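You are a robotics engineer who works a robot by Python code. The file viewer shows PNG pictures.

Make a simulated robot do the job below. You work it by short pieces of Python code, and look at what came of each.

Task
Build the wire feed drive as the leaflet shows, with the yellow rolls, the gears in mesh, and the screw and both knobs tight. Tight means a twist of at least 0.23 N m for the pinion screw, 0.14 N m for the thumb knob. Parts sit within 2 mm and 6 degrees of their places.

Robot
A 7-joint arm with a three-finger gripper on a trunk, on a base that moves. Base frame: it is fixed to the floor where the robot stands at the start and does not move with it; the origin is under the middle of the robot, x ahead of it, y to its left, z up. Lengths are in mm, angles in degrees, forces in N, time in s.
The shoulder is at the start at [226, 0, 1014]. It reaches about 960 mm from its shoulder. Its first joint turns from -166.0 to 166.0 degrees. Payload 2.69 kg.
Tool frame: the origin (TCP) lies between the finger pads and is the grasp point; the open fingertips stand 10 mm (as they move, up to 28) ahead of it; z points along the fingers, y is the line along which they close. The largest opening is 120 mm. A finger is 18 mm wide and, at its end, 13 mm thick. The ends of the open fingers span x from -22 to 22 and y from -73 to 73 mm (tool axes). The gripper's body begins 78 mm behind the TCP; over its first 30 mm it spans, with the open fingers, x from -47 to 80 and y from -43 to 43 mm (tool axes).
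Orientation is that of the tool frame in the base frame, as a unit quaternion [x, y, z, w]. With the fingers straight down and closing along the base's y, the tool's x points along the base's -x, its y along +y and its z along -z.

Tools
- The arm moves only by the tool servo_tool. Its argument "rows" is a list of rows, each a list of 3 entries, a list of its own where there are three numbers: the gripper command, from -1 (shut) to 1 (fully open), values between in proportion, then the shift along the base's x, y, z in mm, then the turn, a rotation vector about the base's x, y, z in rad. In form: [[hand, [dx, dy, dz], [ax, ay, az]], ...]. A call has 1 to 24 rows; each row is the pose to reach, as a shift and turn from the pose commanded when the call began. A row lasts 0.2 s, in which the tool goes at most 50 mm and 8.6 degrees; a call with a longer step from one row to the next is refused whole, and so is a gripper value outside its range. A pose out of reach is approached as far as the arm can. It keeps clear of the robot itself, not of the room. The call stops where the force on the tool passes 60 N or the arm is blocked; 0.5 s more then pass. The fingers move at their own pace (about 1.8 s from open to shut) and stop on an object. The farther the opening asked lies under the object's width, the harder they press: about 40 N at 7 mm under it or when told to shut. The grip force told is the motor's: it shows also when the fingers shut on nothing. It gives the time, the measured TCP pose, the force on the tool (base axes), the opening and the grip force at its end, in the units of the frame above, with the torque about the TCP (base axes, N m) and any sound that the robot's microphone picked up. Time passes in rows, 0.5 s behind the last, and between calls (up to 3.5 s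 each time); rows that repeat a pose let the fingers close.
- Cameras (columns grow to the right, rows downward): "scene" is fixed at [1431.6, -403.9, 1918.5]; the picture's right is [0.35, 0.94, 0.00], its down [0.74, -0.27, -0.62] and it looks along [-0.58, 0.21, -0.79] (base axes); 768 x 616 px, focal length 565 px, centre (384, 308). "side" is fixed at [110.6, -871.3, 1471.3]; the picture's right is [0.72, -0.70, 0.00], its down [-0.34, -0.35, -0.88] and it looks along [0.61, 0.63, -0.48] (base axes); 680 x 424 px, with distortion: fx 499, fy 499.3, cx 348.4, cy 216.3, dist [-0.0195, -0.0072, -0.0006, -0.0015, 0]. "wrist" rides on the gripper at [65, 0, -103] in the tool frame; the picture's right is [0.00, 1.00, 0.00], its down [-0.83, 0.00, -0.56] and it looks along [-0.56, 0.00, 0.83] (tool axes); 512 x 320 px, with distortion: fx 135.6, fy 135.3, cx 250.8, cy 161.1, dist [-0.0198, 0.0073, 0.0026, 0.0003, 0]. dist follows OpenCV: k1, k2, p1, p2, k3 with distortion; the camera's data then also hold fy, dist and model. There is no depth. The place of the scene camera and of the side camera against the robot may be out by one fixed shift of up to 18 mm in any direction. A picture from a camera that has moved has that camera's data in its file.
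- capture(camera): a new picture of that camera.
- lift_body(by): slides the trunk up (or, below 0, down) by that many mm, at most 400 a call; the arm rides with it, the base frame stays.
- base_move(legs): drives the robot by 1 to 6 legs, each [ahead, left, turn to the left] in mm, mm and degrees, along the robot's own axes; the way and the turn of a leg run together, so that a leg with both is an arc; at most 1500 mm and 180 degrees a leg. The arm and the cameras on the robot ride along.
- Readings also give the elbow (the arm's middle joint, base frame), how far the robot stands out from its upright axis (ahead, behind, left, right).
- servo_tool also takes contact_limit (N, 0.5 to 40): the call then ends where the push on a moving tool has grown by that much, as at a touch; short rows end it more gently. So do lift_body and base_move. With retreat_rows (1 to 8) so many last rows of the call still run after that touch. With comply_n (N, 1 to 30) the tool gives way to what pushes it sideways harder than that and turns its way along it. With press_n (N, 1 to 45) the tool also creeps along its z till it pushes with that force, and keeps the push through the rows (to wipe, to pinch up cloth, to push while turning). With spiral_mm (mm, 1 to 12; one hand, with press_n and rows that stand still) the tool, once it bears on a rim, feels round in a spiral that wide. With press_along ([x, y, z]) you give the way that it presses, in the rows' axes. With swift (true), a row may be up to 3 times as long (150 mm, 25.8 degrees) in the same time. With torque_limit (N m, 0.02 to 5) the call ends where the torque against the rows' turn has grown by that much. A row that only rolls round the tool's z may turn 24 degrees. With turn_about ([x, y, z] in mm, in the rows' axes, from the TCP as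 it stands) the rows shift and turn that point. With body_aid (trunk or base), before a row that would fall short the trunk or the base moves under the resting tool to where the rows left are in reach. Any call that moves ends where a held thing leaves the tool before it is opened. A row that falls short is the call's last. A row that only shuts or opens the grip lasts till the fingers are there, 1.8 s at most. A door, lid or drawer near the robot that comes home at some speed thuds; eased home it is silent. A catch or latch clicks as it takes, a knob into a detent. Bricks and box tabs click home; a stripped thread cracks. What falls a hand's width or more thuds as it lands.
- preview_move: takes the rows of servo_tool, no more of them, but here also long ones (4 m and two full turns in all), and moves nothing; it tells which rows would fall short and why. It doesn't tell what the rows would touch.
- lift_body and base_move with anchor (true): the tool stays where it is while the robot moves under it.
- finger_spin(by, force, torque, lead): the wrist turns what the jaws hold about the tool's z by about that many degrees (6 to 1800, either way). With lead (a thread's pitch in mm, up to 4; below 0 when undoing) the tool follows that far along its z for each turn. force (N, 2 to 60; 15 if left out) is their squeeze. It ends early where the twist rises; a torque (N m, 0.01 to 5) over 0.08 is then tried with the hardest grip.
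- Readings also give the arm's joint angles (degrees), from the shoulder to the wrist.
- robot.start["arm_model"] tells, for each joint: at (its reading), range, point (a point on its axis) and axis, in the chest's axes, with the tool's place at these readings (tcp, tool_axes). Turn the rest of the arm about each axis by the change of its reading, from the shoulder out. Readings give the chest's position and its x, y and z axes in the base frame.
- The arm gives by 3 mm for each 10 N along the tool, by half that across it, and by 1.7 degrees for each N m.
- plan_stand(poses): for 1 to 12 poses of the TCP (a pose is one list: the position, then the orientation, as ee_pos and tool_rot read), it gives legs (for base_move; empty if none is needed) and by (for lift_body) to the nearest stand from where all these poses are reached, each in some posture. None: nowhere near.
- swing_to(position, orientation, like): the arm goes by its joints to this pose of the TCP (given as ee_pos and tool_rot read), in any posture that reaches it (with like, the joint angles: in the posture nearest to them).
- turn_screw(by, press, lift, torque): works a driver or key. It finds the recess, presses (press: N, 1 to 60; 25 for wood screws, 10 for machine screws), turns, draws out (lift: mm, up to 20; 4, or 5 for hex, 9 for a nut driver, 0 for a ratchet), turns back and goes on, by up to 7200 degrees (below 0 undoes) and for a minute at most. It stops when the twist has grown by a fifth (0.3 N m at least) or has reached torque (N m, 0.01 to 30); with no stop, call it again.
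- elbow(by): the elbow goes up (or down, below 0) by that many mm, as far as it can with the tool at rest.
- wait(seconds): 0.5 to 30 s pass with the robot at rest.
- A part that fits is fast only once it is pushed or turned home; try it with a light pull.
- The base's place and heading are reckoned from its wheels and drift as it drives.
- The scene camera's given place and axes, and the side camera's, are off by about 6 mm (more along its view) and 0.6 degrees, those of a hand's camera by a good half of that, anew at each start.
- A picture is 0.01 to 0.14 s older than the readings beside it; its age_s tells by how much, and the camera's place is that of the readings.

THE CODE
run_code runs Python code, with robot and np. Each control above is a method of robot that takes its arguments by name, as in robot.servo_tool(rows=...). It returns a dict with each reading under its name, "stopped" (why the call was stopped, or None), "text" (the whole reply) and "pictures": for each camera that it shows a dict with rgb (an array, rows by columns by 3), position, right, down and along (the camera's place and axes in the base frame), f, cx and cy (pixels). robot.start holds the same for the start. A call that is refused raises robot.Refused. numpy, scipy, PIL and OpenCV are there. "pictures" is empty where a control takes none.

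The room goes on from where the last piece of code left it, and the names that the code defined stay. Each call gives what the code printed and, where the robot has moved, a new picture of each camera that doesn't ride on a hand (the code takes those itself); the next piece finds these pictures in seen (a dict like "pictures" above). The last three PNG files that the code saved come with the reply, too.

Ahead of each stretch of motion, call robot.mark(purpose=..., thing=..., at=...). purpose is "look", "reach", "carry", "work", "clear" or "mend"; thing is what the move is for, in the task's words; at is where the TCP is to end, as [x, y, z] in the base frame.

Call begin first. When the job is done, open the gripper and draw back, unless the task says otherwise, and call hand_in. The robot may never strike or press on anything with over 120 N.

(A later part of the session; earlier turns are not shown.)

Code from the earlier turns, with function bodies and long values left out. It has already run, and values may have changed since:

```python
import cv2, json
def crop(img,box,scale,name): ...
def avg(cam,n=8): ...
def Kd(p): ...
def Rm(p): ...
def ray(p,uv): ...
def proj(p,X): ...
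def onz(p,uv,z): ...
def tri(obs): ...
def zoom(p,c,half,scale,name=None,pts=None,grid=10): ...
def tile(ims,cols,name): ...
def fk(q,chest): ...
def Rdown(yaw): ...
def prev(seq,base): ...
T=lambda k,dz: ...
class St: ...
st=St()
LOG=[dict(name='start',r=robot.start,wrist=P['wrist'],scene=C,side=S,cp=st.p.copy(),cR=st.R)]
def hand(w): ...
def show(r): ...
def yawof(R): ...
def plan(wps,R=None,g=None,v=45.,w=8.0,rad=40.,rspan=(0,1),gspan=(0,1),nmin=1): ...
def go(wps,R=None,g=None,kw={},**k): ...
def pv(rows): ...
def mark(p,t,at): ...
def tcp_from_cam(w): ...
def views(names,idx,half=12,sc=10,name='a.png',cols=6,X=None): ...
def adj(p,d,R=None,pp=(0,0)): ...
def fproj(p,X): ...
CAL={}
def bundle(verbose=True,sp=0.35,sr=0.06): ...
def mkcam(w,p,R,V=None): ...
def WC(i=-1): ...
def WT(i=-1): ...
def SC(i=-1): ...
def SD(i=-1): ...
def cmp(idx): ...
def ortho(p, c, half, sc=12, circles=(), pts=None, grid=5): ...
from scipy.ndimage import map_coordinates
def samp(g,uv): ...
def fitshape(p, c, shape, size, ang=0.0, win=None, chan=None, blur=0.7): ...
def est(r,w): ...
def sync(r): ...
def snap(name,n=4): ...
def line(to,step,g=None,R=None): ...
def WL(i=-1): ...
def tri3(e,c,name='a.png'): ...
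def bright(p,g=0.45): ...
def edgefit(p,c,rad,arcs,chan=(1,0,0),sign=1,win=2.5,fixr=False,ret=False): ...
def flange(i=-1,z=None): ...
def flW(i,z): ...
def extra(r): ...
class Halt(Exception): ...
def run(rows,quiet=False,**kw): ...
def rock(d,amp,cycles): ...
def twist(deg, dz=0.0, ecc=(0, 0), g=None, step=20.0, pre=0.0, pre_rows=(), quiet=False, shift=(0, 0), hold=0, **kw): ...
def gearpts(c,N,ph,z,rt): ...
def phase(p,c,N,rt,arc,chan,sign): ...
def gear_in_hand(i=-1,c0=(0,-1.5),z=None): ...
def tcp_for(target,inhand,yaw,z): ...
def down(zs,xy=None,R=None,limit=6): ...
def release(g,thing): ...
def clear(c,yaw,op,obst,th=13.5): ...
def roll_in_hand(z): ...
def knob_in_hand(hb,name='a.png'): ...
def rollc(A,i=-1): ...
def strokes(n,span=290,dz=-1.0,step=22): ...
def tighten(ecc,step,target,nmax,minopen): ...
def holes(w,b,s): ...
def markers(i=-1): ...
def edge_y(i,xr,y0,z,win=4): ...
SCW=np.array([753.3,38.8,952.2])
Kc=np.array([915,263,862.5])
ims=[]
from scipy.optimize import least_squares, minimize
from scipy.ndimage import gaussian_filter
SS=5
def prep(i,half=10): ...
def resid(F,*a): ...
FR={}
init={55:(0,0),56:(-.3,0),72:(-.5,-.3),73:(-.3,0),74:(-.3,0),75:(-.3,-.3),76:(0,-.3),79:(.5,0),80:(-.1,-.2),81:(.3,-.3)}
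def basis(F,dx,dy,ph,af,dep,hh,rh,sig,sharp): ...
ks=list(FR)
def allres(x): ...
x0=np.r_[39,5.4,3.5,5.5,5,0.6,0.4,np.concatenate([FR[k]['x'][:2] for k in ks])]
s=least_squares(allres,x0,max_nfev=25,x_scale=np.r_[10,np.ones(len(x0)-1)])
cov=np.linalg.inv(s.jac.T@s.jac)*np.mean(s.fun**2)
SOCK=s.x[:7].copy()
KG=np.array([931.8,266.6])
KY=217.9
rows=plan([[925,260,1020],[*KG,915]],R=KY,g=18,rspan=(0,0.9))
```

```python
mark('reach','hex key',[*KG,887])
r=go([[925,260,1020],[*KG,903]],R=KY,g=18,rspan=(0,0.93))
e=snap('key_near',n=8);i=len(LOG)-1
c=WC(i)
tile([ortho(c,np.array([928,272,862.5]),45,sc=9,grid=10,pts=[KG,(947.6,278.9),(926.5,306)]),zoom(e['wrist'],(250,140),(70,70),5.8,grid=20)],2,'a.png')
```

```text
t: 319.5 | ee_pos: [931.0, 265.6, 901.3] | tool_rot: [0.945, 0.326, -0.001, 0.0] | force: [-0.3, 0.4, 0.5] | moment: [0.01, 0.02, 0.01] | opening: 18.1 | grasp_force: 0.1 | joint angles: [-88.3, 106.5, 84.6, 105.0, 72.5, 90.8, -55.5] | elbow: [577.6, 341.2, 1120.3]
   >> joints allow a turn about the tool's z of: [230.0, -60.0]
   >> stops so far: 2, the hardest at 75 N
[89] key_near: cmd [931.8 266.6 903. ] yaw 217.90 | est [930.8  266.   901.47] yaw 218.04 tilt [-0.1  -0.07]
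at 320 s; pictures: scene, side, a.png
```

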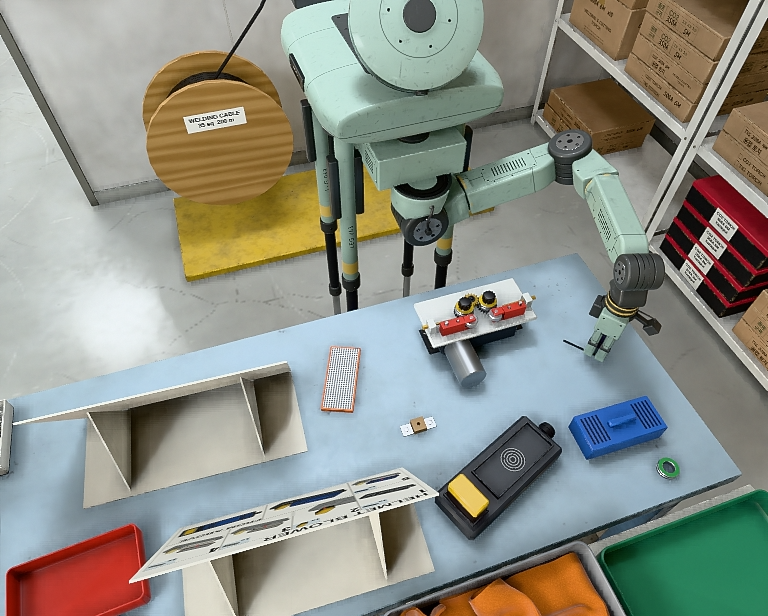

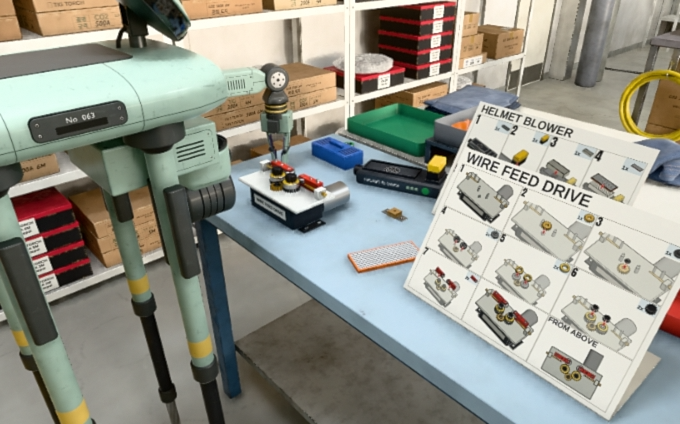

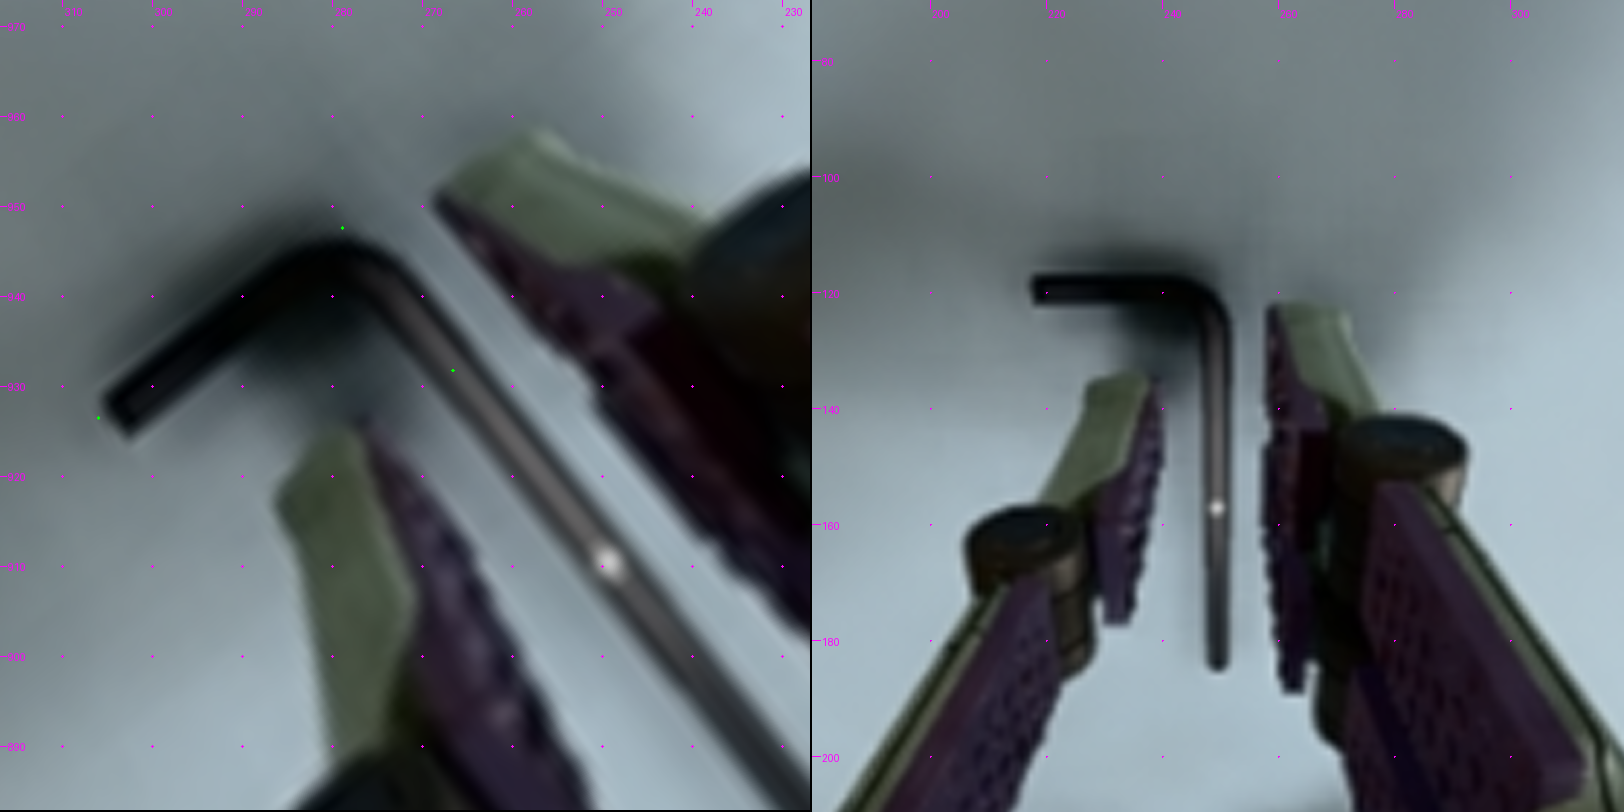

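```python
def gray(p): return p['rgb'].astype(float)@[.3,.59,.11]
def barfit(c,A,B,nrm,n=12,half=6):
    # offsets of both edges of a dark bar from the line A-B, along nrm
    g=gray(c);out=[];t=np.arange(-half,half+.01,0.1)
    for s in np.linspace(0,1,n):
        X=np.array(A,float)*(1-s)+np.array(B,float)*s
        uv=fproj(c,X+t[:,None]*np.array(nrm,float))
        v=map_coordinates(g,[uv[:,1],uv[:,0]],order=3);d=np.gradient(gaussian_filter(v,3))
        out.append([s,t[d.argmin()],t[d.argmax()]])
    return np.array(out)
ct=WT(89);zk=LOG[89]['p'][2]-862.5
o=barfit(ct,[8,0,zk],[-62,0,zk],[0,1,0],half=5);print(np.round(np.c_[8-70*o[:,0],(o[:,1]+o[:,2])/2,o[:,2]-o[:,1]],2).T)
o=barfit(ct,[20,-14,zk],[20,-29,zk],[1,0,0],n=6);print(np.round(np.c_[20+(o[:,1]+o[:,2])/2,o[:,2]-o[:,1]],2).T)
print('short end',-33+barfit(ct,[19,-33,zk],[21,-33,zk],[0,1,0],n=3)[:,1],'long end',-70+barfit(ct,[-70,0,zk-2.5],[-70,1,zk-2.5],[1,0,0],n=3)[:,1])
KG2=KG+Rdown(KY).apply([0,0.6,0])[:2]
r=down([897,892,889,887.6,886.7],xy=KG2,limit=4)
e=snap('key_down');
```

```text
[[  8.     1.64  -4.73 -11.09 -17.45 -23.82 -30.18 -36.55 -42.91 -49.27 -55.64 -62.  ]
 [  2.55   0.4    0.5    0.5    0.55   0.6    0.7    0.65   0.8    0.85   0.8    0.85]
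 [  1.9    6.     5.8    6.     6.1    6.     6.     5.7    5.4    5.5    5.4    5.5 ]]
[[20.7  20.55 20.5  20.4  20.3  20.3 ]
 [ 5.4   5.5   5.8   5.8   5.8   5.8 ]]
short end [-33.  -33.  -33.1] long end [-71.5 -71.6 -71.6]
t: 321.2 | ee_pos: [931.0, 266.1, 888.0] | tool_rot: [0.945, 0.326, -0.001, 0.001] | force: [-0.1, 0.3, 0.7] | moment: [-0.02, 0.01, 0.01] | opening: 18.1 | grasp_force: 0.0 | joint angles: [-88.3, 105.7, 85.9, 105.7, 73.7, 89.7, -55.8] | elbow: [578.3, 345.8, 1115.3]
   >> joints allow a turn about the tool's z of: [230.0, -70.0]
   >> stops so far: 2, the hardest at 75 N
   >> stopped in row 5: the force on the tool changed by as much as was asked; the commanded pose now lies on the row's line, as far along as the tool got
   STOPPED stopped in row 5: the force on the tool changed by as much as was asked; the commanded pose now lies on the row's line, as far along as the tool got
[90] key_down: cmd [932.17 266.13 888.22] yaw 217.90 | est [930.98 266.32 888.22] yaw 218.06 tilt [-0.07 -0.13]
at 321 s; pictures: scene, side
```

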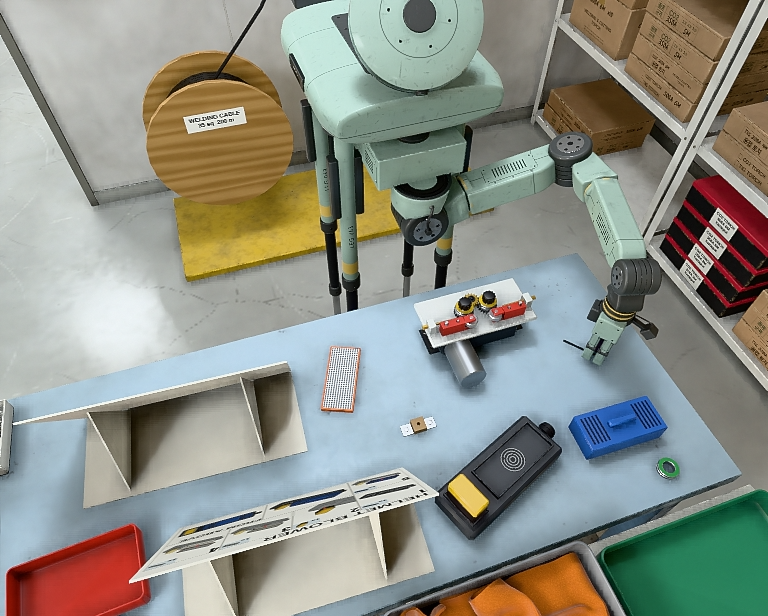

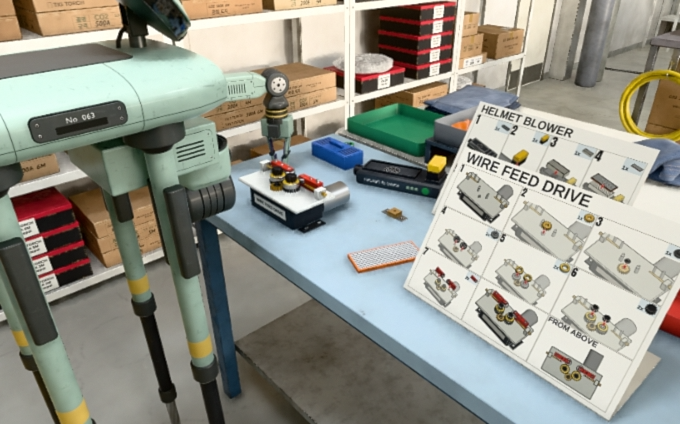

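```python
p0=st.p.copy()
r=run([(0,p0-[0,0,0.6],st.R),(0,p0-[0,0,0.95],st.R),(0,p0-[0,0,1.1],st.R)])
e=snap('key_grip',n=8)
tile([zoom(bright(LOG[k]['wrist'],0.7),(250,150),(55,55),7,grid=20) for k in (90,91)],2,'a.png')
```

```text
t: 322.7 | ee_pos: [930.4, 266.0, 889.2] | tool_rot: [0.945, 0.326, 0.0, 0.0] | force: [-0.2, -1.0, 7.9] | moment: [-0.03, 0.0, -0.02] | opening: 0.0 | grasp_force: 34.2 | joint angles: [-88.3, 105.8, 85.7, 105.6, 73.5, 89.8, -55.8] | elbow: [578.9, 346.3, 1115.9]
   >> joints allow a turn about the tool's z of: [230.0, -70.0]
   >> stops so far: 2, the hardest at 75 N
[91] key_grip: cmd [932.17 266.13 887.12] yaw 217.90 | est [930.78 266.51 890.39] yaw 217.98 tilt [ 0.06 -0.01]
at 323 s; pictures: scene, side, a.png
```

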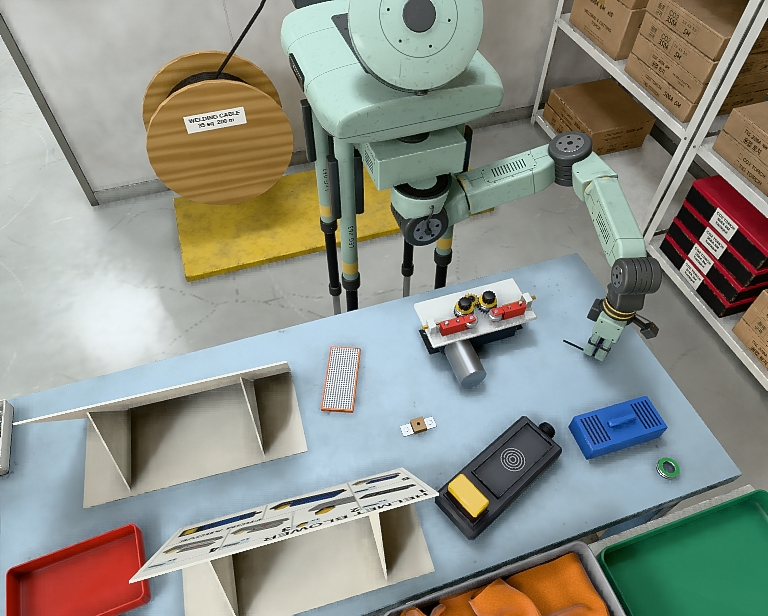

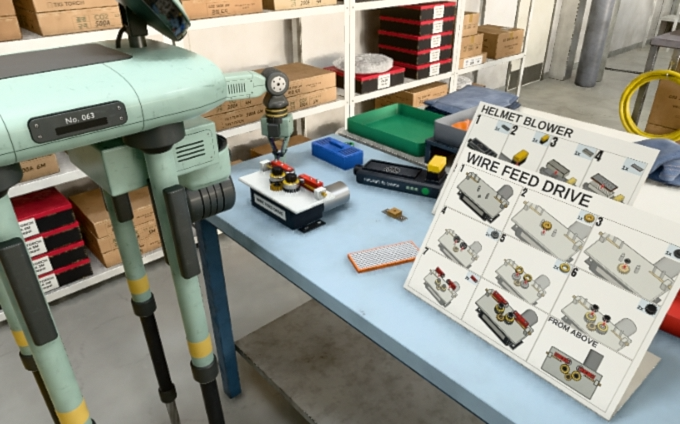

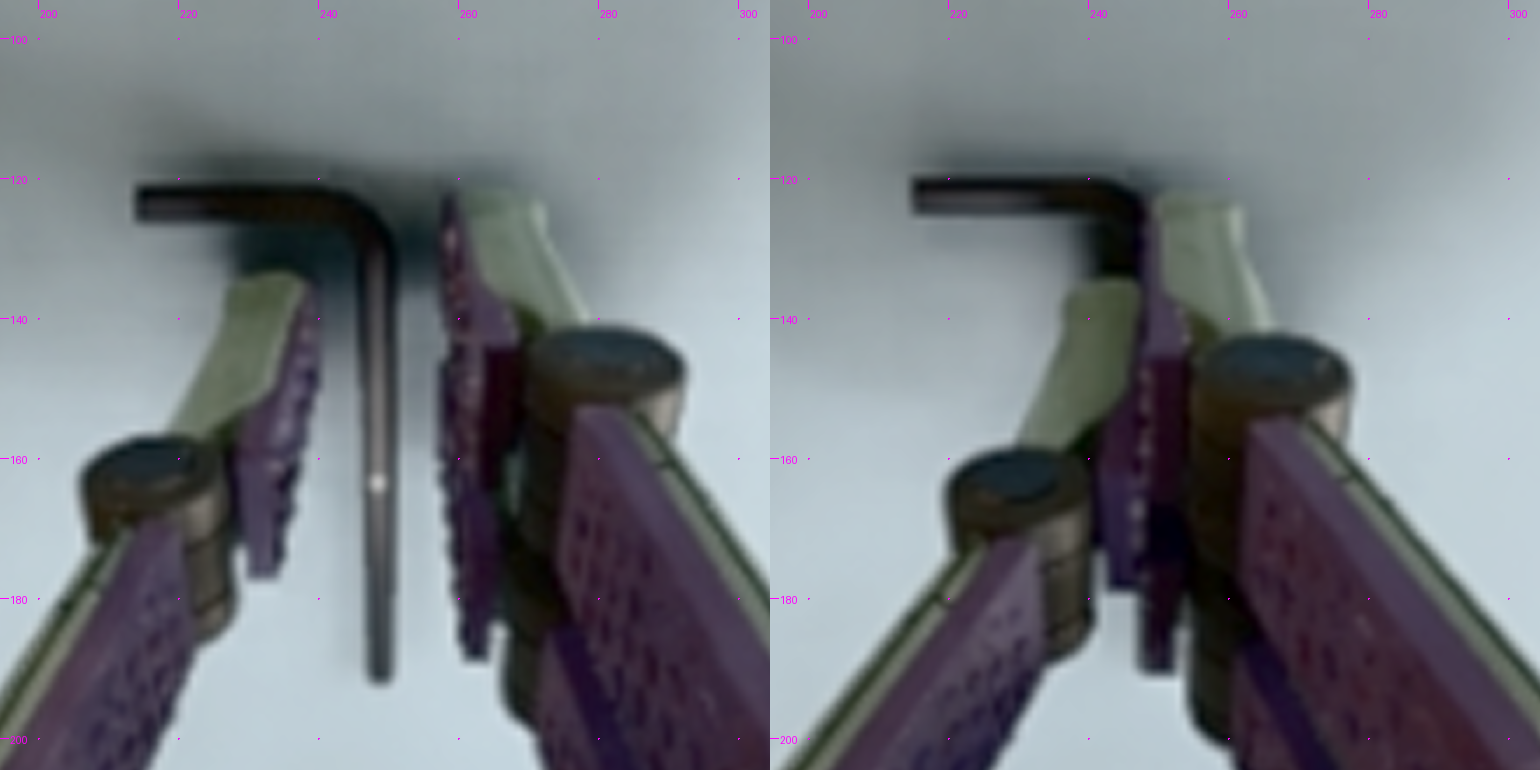

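```python
cr=robot.capture(camera='wrist');print(cr['text'][:600]);print(tcp_from_cam(cr['pictures']['wrist'])[0], tcp_from_cam(LOG[90]['wrist'])[0])
mark('mend','hex key',[*KG2,886])
R=st.R
rows=[(0,np.r_[st.p[:2],891.0],R),(0,np.r_[st.p[:2],892.5],R),(14,np.r_[KG2,892.7],R),(14,np.r_[KG2,891.5],R),(14,np.r_[KG2,889.3],R),(14,np.r_[KG2,887.8],R),(14,np.r_[KG2,886.5],R),(14,np.r_[KG2,885.3],R)]
r=run(rows)
e=snap('key_down2',n=8)
tile([zoom(bright(LOG[k]['wrist'],0.7),(250,150),(55,55),7,grid=20) for k in (90,92)],2,'a.png')
```

```text
taken
[930.6  266.09 890.92] [930.27 265.78 888.25]
t: 324.9 | ee_pos: [930.3, 265.9, 889.1] | tool_rot: [0.945, 0.326, -0.001, 0.001] | force: [-1.4, -1.9, 5.8] | moment: [-0.02, -0.04, 0.05] | opening: 14.2 | grasp_force: 0.1 | joint angles: [-88.2, 105.6, 86.0, 105.6, 73.7, 89.6, -55.7] | elbow: [576.7, 344.4, 1117.2]
   >> joints allow a turn about the tool's z of: [230.0, -70.0]
   >> stops so far: 2, the hardest at 75 N
[92] key_down2: cmd [932.17 266.13 885.3 ] yaw 217.90 | est [930.72 266.65 888.51] yaw 218.04 tilt [-0.06 -0.19]
at 325 s; pictures: scene, side, a.png
```

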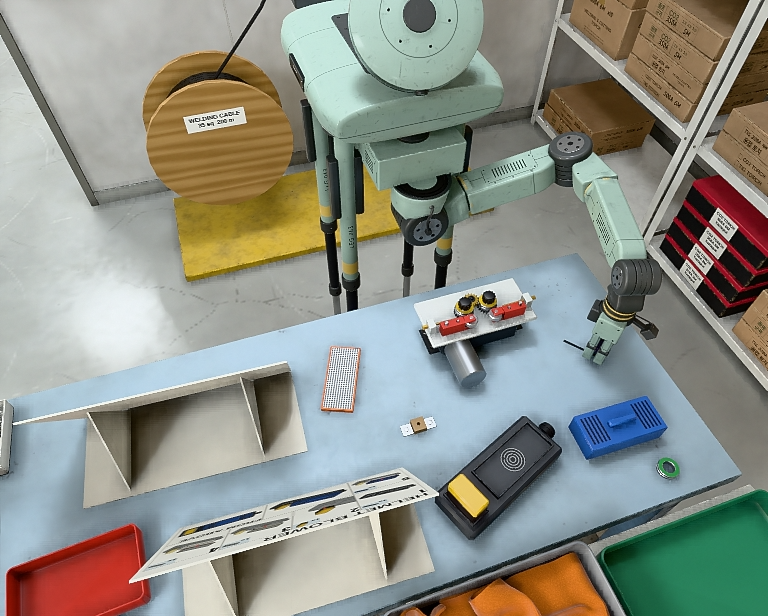

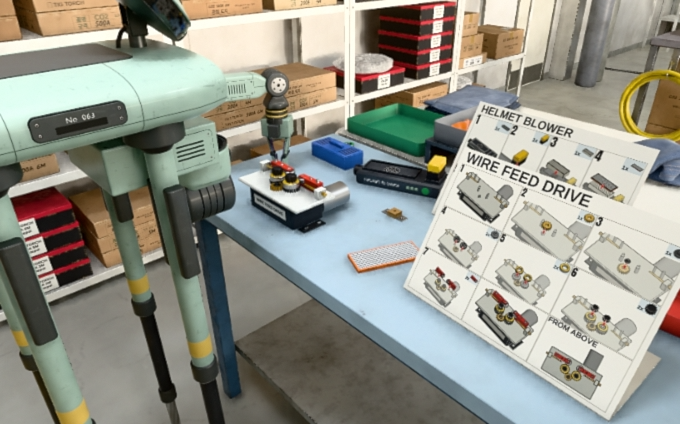

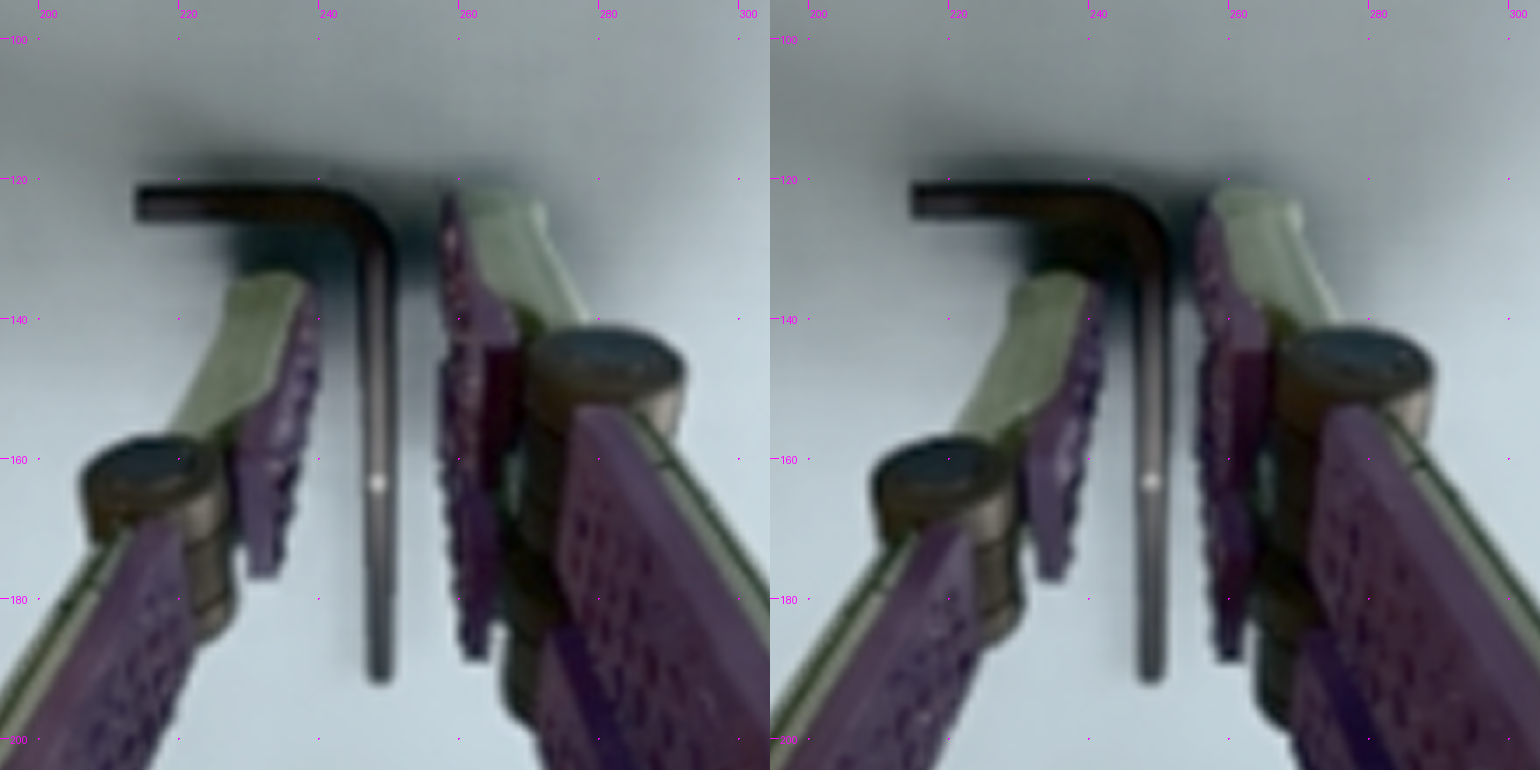

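```python
def camz(): return tcp_from_cam(robot.capture(camera='wrist')['pictures']['wrist'])[0]
print(camz())
p0=st.p.copy()
r=run([(0,p0-[0,0,1.0],st.R),(0,p0-[0,0,1.3],st.R)])
e=snap('key_grip2',n=8);print(camz())
tile([zoom(bright(LOG[k]['wrist'],0.7),(250,150),(55,55),7,grid=20) for k in (92,93)],2,'a.png')
```

```text
[929.89 266.52 888.5 ]
t: 325.5 | ee_pos: [930.8, 265.8, 886.6] | tool_rot: [0.945, 0.326, 0.0, -0.001] | force: [-1.9, 1.3, 6.3] | moment: [-0.04, 0.11, -0.01] | opening: 6.1 | grasp_force: 15.8 | joint angles: [-88.3, 105.6, 86.0, 105.7, 73.9, 89.5, -55.8] | elbow: [579.2, 343.8, 1113.8]
   >> joints allow a turn about the tool's z of: [230.0, -70.0]
   >> stops so far: 2, the hardest at 75 N
[93] key_grip2: cmd [932.17 266.13 884.  ] yaw 217.90 | est [930.71 266.56 886.87] yaw 218.09 tilt [-0.07  0.07]
[929.67 265.39 886.17]
at 326 s; pictures: scene, side, a.png
```

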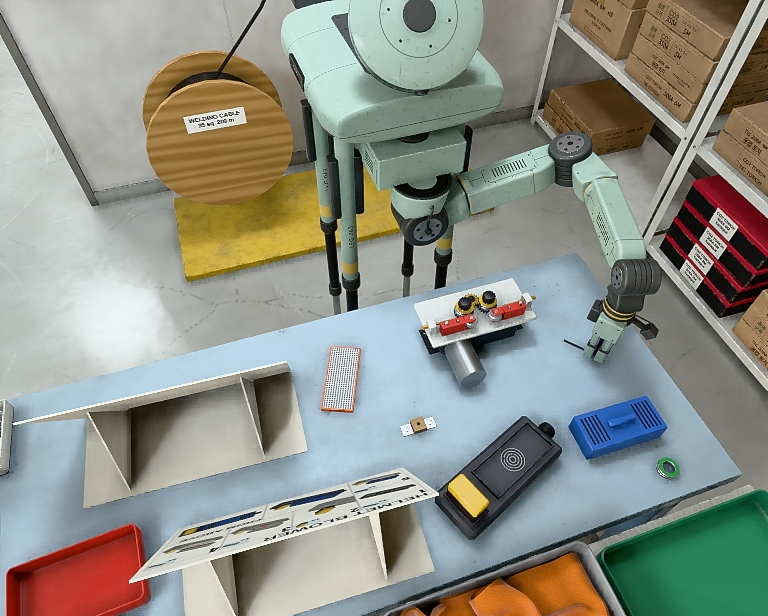

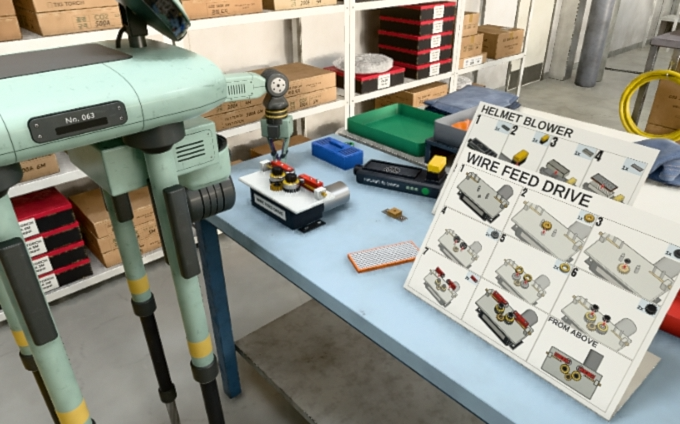

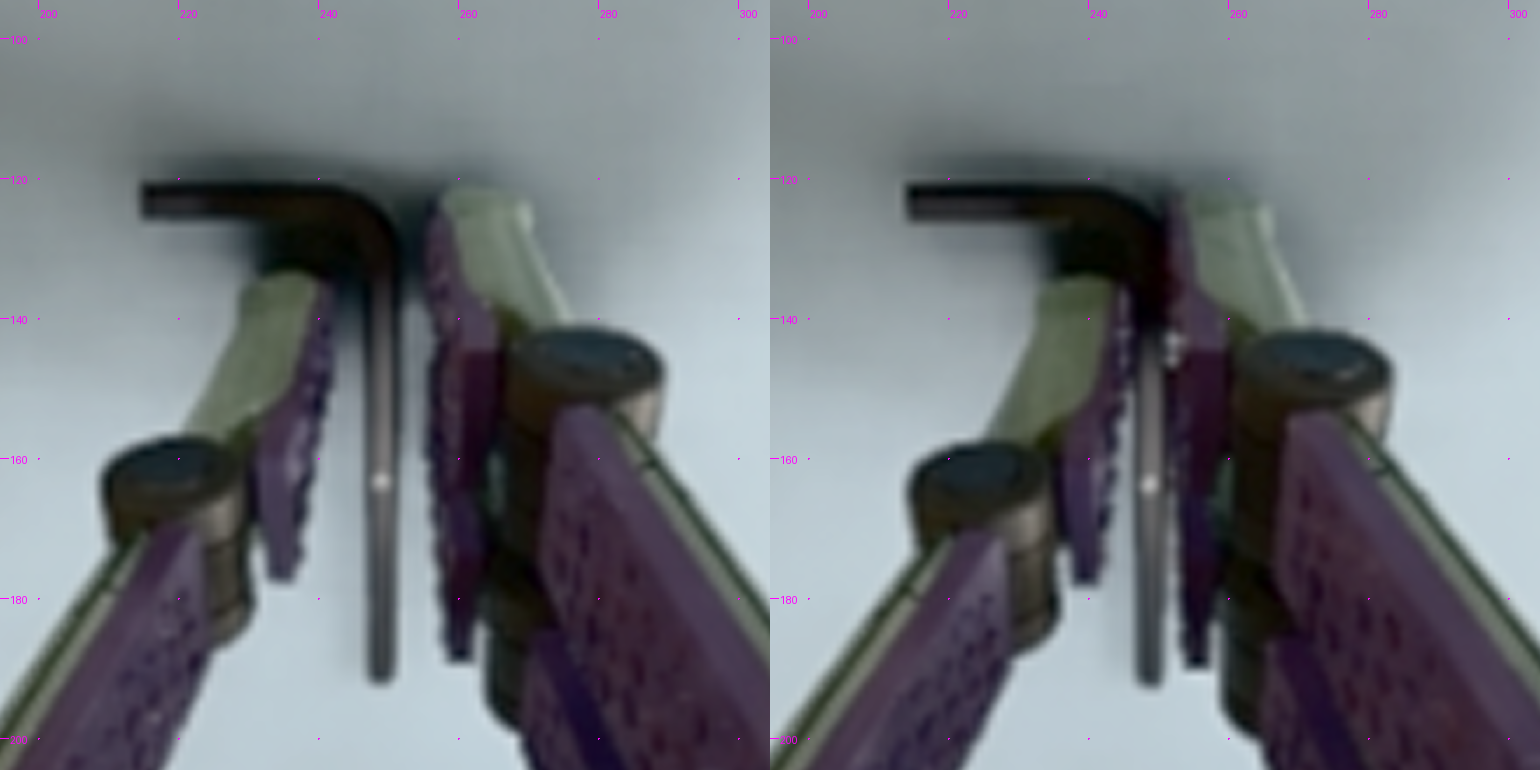

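```python
mark('carry','hex key',[755,153,962])
R=st.R;xy=st.p[:2].copy()
r=run([(0,np.r_[xy,z],R) for z in [884.0,884.3,886,888.5,892,897]])
e=snap('key_lift',n=8);print(camz())
tile([zoom(bright(LOG[k]['wrist'],0.7),(250,150),(55,55),7,grid=20) for k in (93,94)],2,'a.png')
```

```text
t: 327.1 | ee_pos: [933.2, 266.1, 896.8] | tool_rot: [0.945, 0.326, 0.0, -0.001] | force: [-1.1, 0.2, 0.3] | moment: [0.01, -0.01, 0.01] | opening: 6.1 | grasp_force: 39.1 | joint angles: [-88.1, 106.3, 85.2, 105.0, 73.0, 90.3, -55.5] | elbow: [578.8, 342.7, 1121.0]
   >> joints allow a turn about the tool's z of: [230.0, -60.0]
   >> stops so far: 2, the hardest at 75 N
[94] key_lift: cmd [932.17 266.13 897.  ] yaw 217.90 | est [932.89 266.8  897.34] yaw 218.02 tilt [0.   0.06]
[932.42 266.   897.85]
at 327 s; pictures: scene, side, a.png
```

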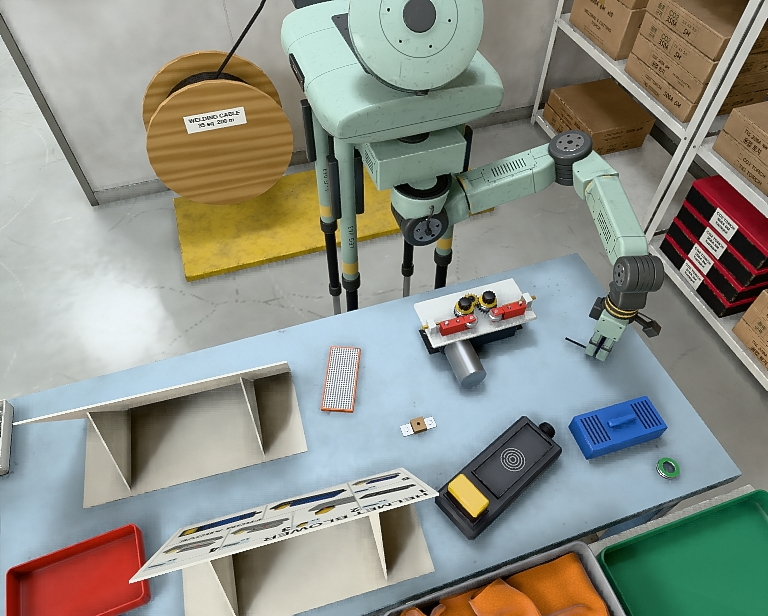

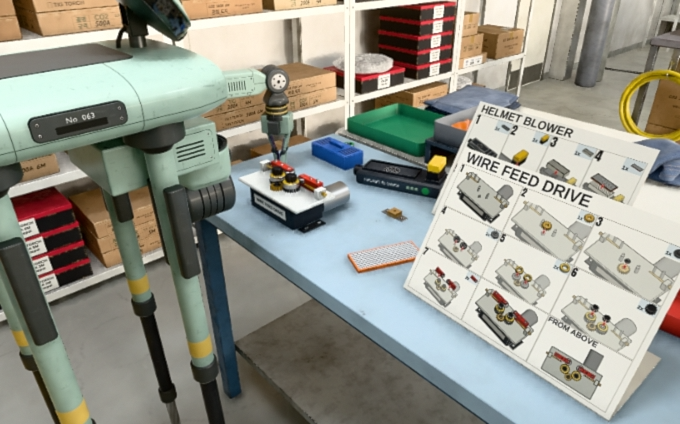

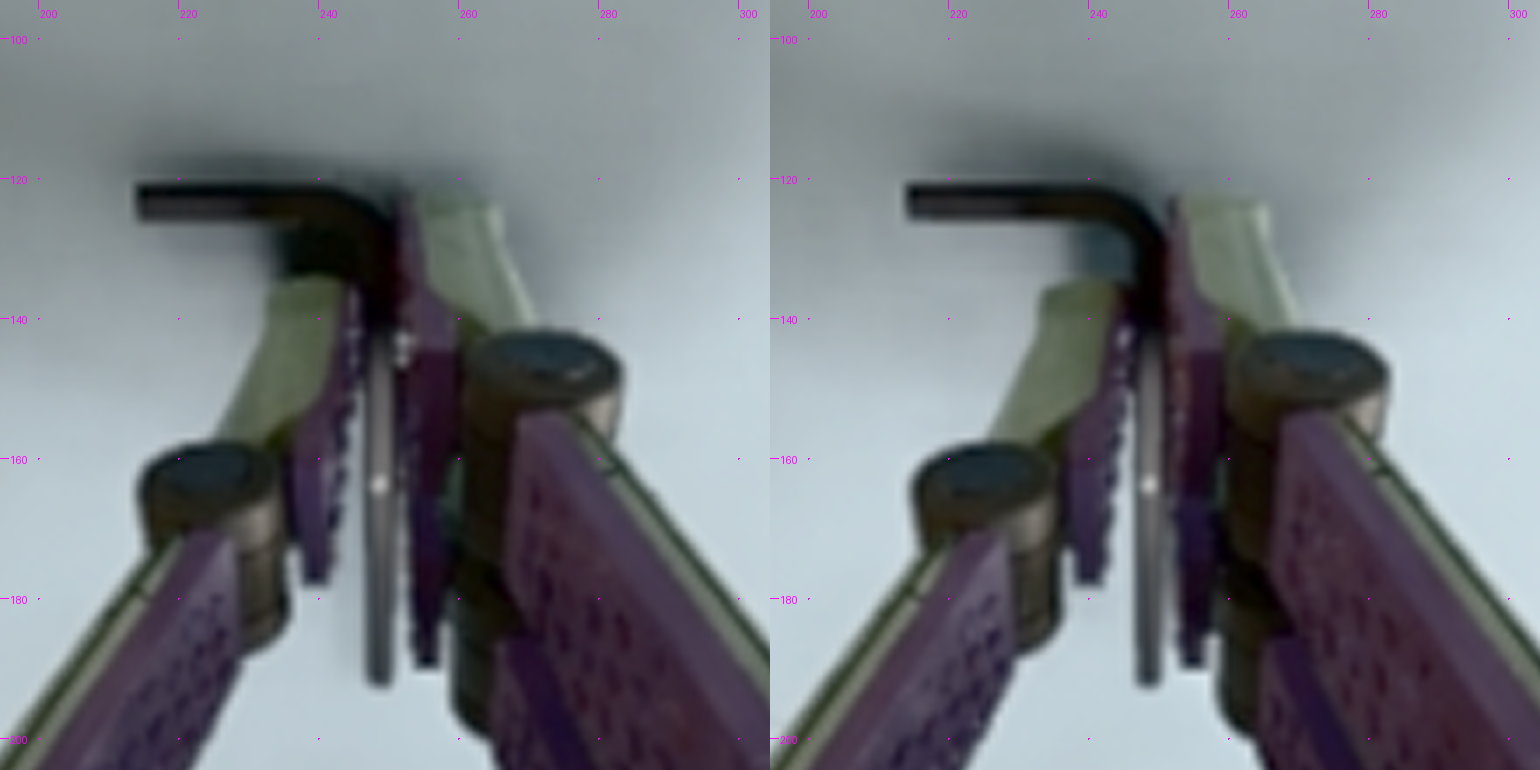

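```python
for i in [79,81,88]:
    c=WC(i);g=gray(c);out=[]
    for x in [730,740,750,760,770]:
        t=np.arange(150,168,0.1);uv=fproj(c,np.c_[np.full_like(t,x),t,np.full_like(t,935.)])
        v=map_coordinates(c['rgb'][...,0].astype(float),[uv[:,1],uv[:,0]],order=3);out.append(t[np.gradient(gaussian_filter(v,3)).argmin()])
    print(i,np.round(out,1))
EG=np.array([750,152.6]);EY=262.
rows=plan([[915,258,1018],[775,178,1018],[*EG,974]],R=EY,v=35,rad=60,rspan=(0.1,0.95))
print(len(rows));pv(rows)
for g_,p_,R_ in rows: print(np.round(p_),np.round(p_+R_.apply([-71.5,0,26.5])))
```

```text
79 [159.7 159.6 157.8 152.1 155.6]
81 [159.3 159.  158.4 151.3 150.8]
88 [159.9 159.4 158.5 158.2 158.2]
13
every row is in reach
[931. 266. 902.] [875. 222. 875.]
[929. 265. 917.] [873. 221. 890.]
[926. 263. 941.] [871. 217. 915.]
[921. 261. 973.] [870. 210. 946.]
[ 906.  253. 1001.] [861. 198. 974.]
[ 882.  239. 1016.] [842. 180. 989.]
[ 854.  223. 1018.] [819. 160. 992.]
[ 826.  207. 1018.] [797. 141. 991.]
[ 798.  190. 1016.] [776. 122. 989.]
[ 772.  174. 1006.] [757. 104. 980.]
[759. 162. 990.] [748.  91. 963.]
[752. 155. 978.] [742.  84. 951.]
[750. 153. 974.] [740.  82. 948.]
at 327 s; pictures: scene, side
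```

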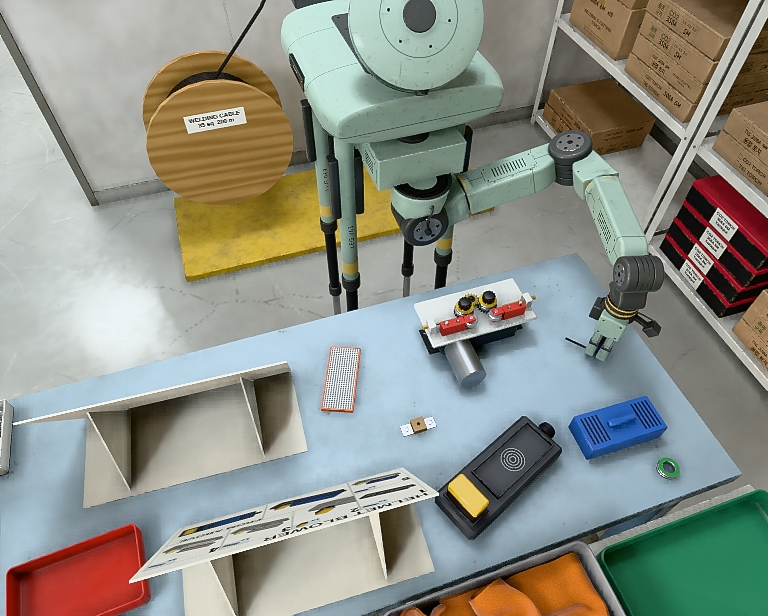

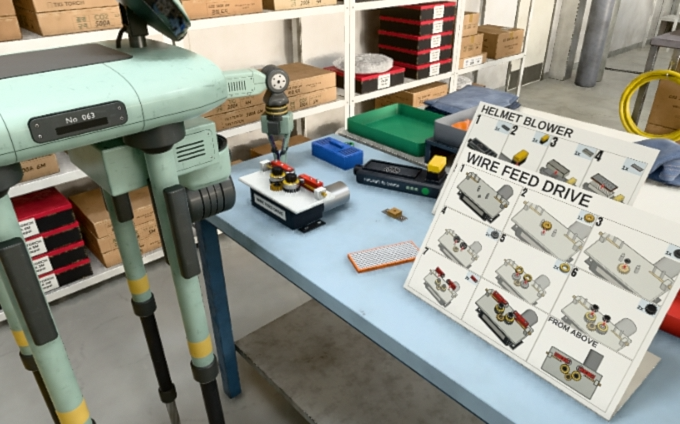

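```python
mark('carry','hex key',[*EG,961.5])
r=go([[915,258,1022],[765,174,1022],[*EG,971]],R=EY,v=32,rad=60,rspan=(0.1,0.95))
e=snap('key_edge',n=8);i=len(LOG)-1
c=WC(i)
kp=[e['p']+e['R'].apply(q) for q in [(20.5,0,24),(20.5,-33.3,24),(-71.5,0,24),(-12,-4.5,24),(0,0,24)]]
tile([ortho(c,np.array([750,135,935.]),60,sc=6.5,grid=10,pts=kp),zoom(e['wrist'],(250,150),(70,70),5.6,grid=20)],2,'a.png')
```

```text
t: 330.3 | ee_pos: [748.9, 152.3, 969.4] | tool_rot: [0.754, 0.657, -0.001, 0.0] | force: [0.5, -0.4, -0.4] | moment: [0.0, 0.03, 0.03] | opening: 6.1 | grasp_force: 39.6 | joint angles: [-111.6, 107.9, 58.0, 137.5, 54.2, 96.5, -115.3] | elbow: [437.0, 324.7, 1143.7]
   >> joints allow a turn about the tool's z of: [300.0, -10.0]
   >> stops so far: 2, the hardest at 75 N
[95] key_edge: cmd [750.  152.6 971. ] yaw 262.00 | est [749.14 153.   970.16] yaw 262.18 tilt [-0.07 -0.08]
at 330 s; pictures: scene, side, a.png
```

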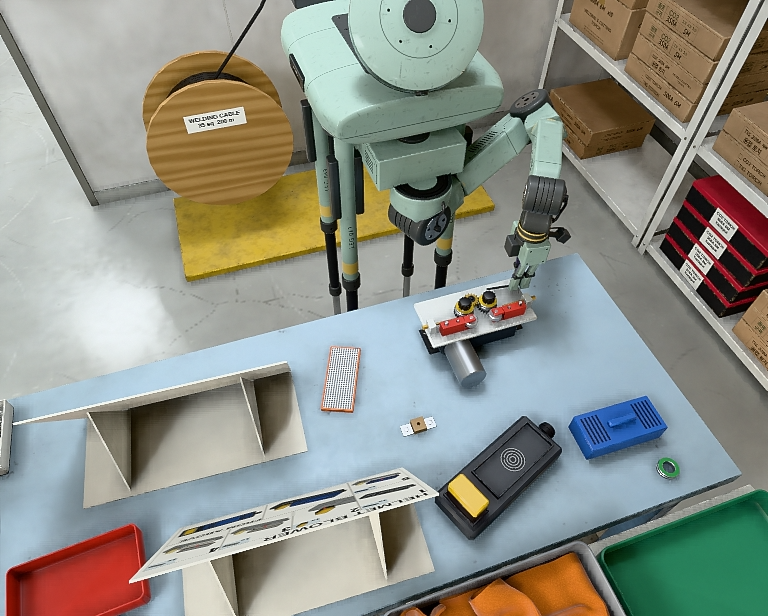

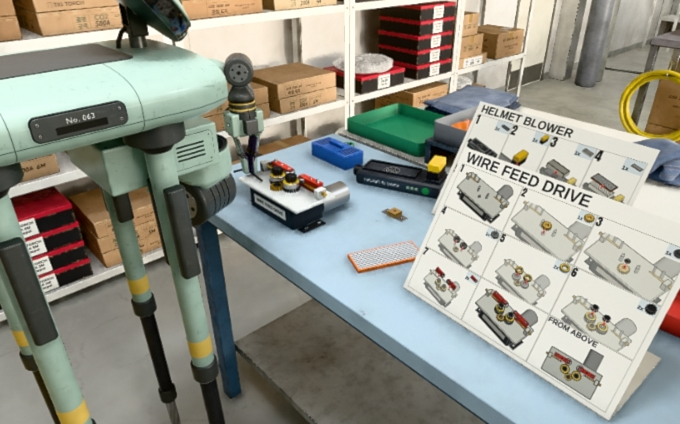

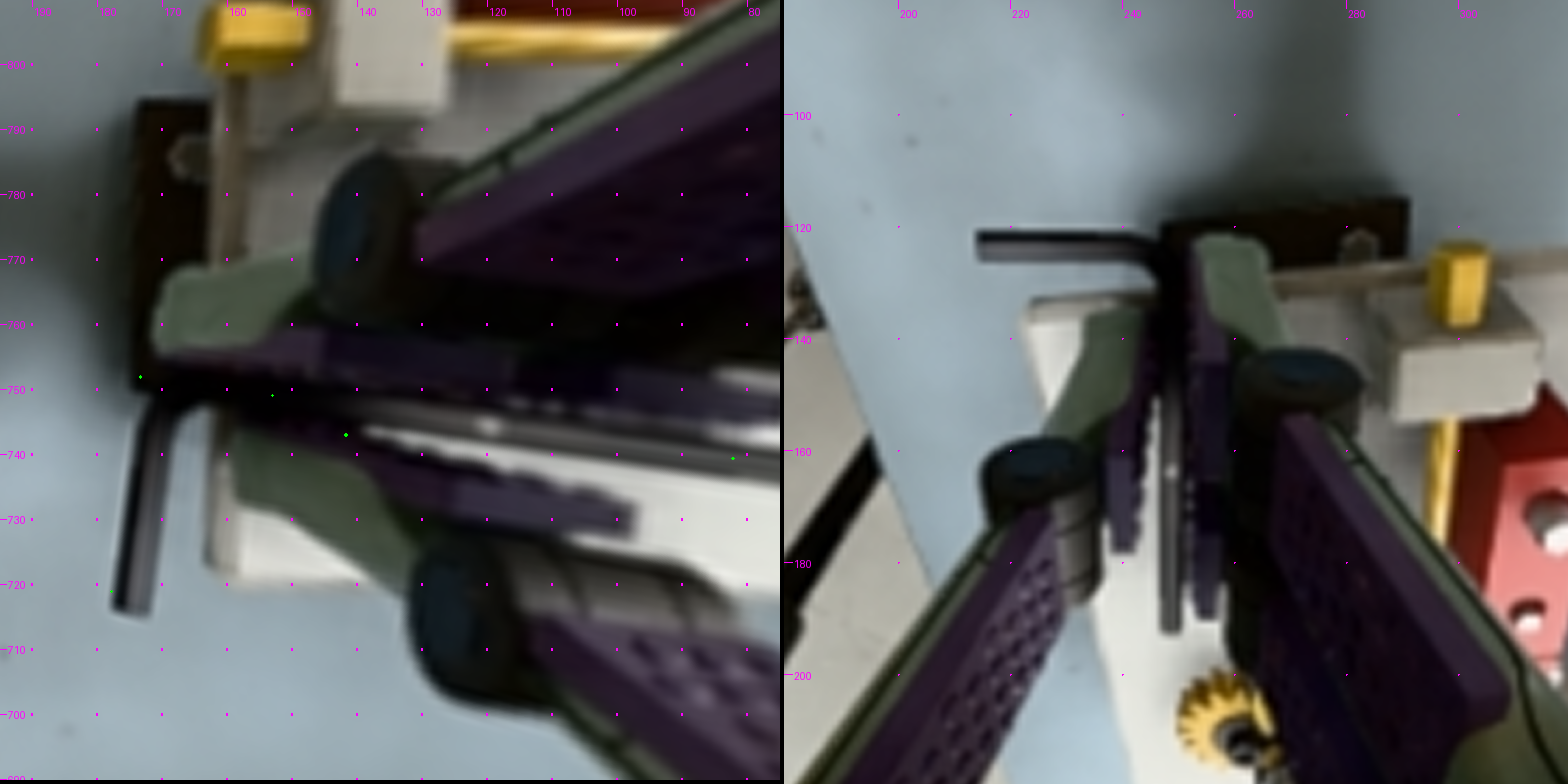

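```python
EG=np.array([750,151.3])
r=down([966.5,963.5,962,961,960.2],xy=EG,limit=3)
print(camz())
zc=st.p[2];R=st.R
if r['stopped'] or r['force'][2]>1.5:
    sh=R.apply([0,-4.3,0])[:2]
    rows=[(19,np.r_[EG+0.3*sh,zc+1.5],R),(19,np.r_[EG+0.8*sh,zc+2.2],R),(19,np.r_[EG+sh,zc+2.2],R)]
    r=run(rows)
e=snap('key_swing',n=8);i=len(LOG)-1;print(camz())
kc=np.array([748,170,925.])
tile([zoom(bright(e['wrist'],0.6),(250,150),(55,55),5.4,grid=20),zoom(SC(i),fproj(SC(i),kc),30,10),zoom(SD(i),fproj(SD(i),kc),30,10)],3,'a.png')
```

```text
t: 332.0 | ee_pos: [751.0, 151.8, 961.7] | tool_rot: [0.754, 0.657, -0.001, 0.0] | force: [-0.4, 0.4, 1.0] | moment: [0.02, 0.0, 0.01] | opening: 6.1 | grasp_force: 38.7 | joint angles: [-111.4, 107.7, 59.2, 138.4, 55.2, 95.6, -115.7] | elbow: [437.3, 325.2, 1141.6]
   >> joints allow a turn about the tool's z of: [300.0, -10.0]
   >> stops so far: 2, the hardest at 75 N
   >> stopped in row 5: the force on the tool changed by as much as was asked; the commanded pose now lies on the row's line, as far along as the tool got
   STOPPED stopped in row 5: the force on the tool changed by as much as was asked; the commanded pose now lies on the row's line, as far along as the tool got
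[749.6  151.66 962.03]
t: 332.8 | ee_pos: [745.2, 151.0, 964.2] | tool_rot: [0.754, 0.657, 0.0, 0.001] | force: [-0.4, 0.3, -0.1] | moment: [0.04, 0.01, 0.01] | opening: 18.9 | grasp_force: 0.0 | joint angles: [-112.3, 107.4, 58.3, 138.7, 54.7, 96.1, -115.4] | elbow: [433.3, 320.8, 1141.5]
   >> joints allow a turn about the tool's z of: [300.0, -10.0]
   >> stops so far: 2, the hardest at 75 N
[96] key_swing: cmd [745.74 151.9  964.12] yaw 262.00 | est [745.25 152.74 964.  ] yaw 262.17 tilt [ 0.03 -0.05]
[745.15 152.82 963.33]
at 337 s; pictures: scene, side, a.png
```

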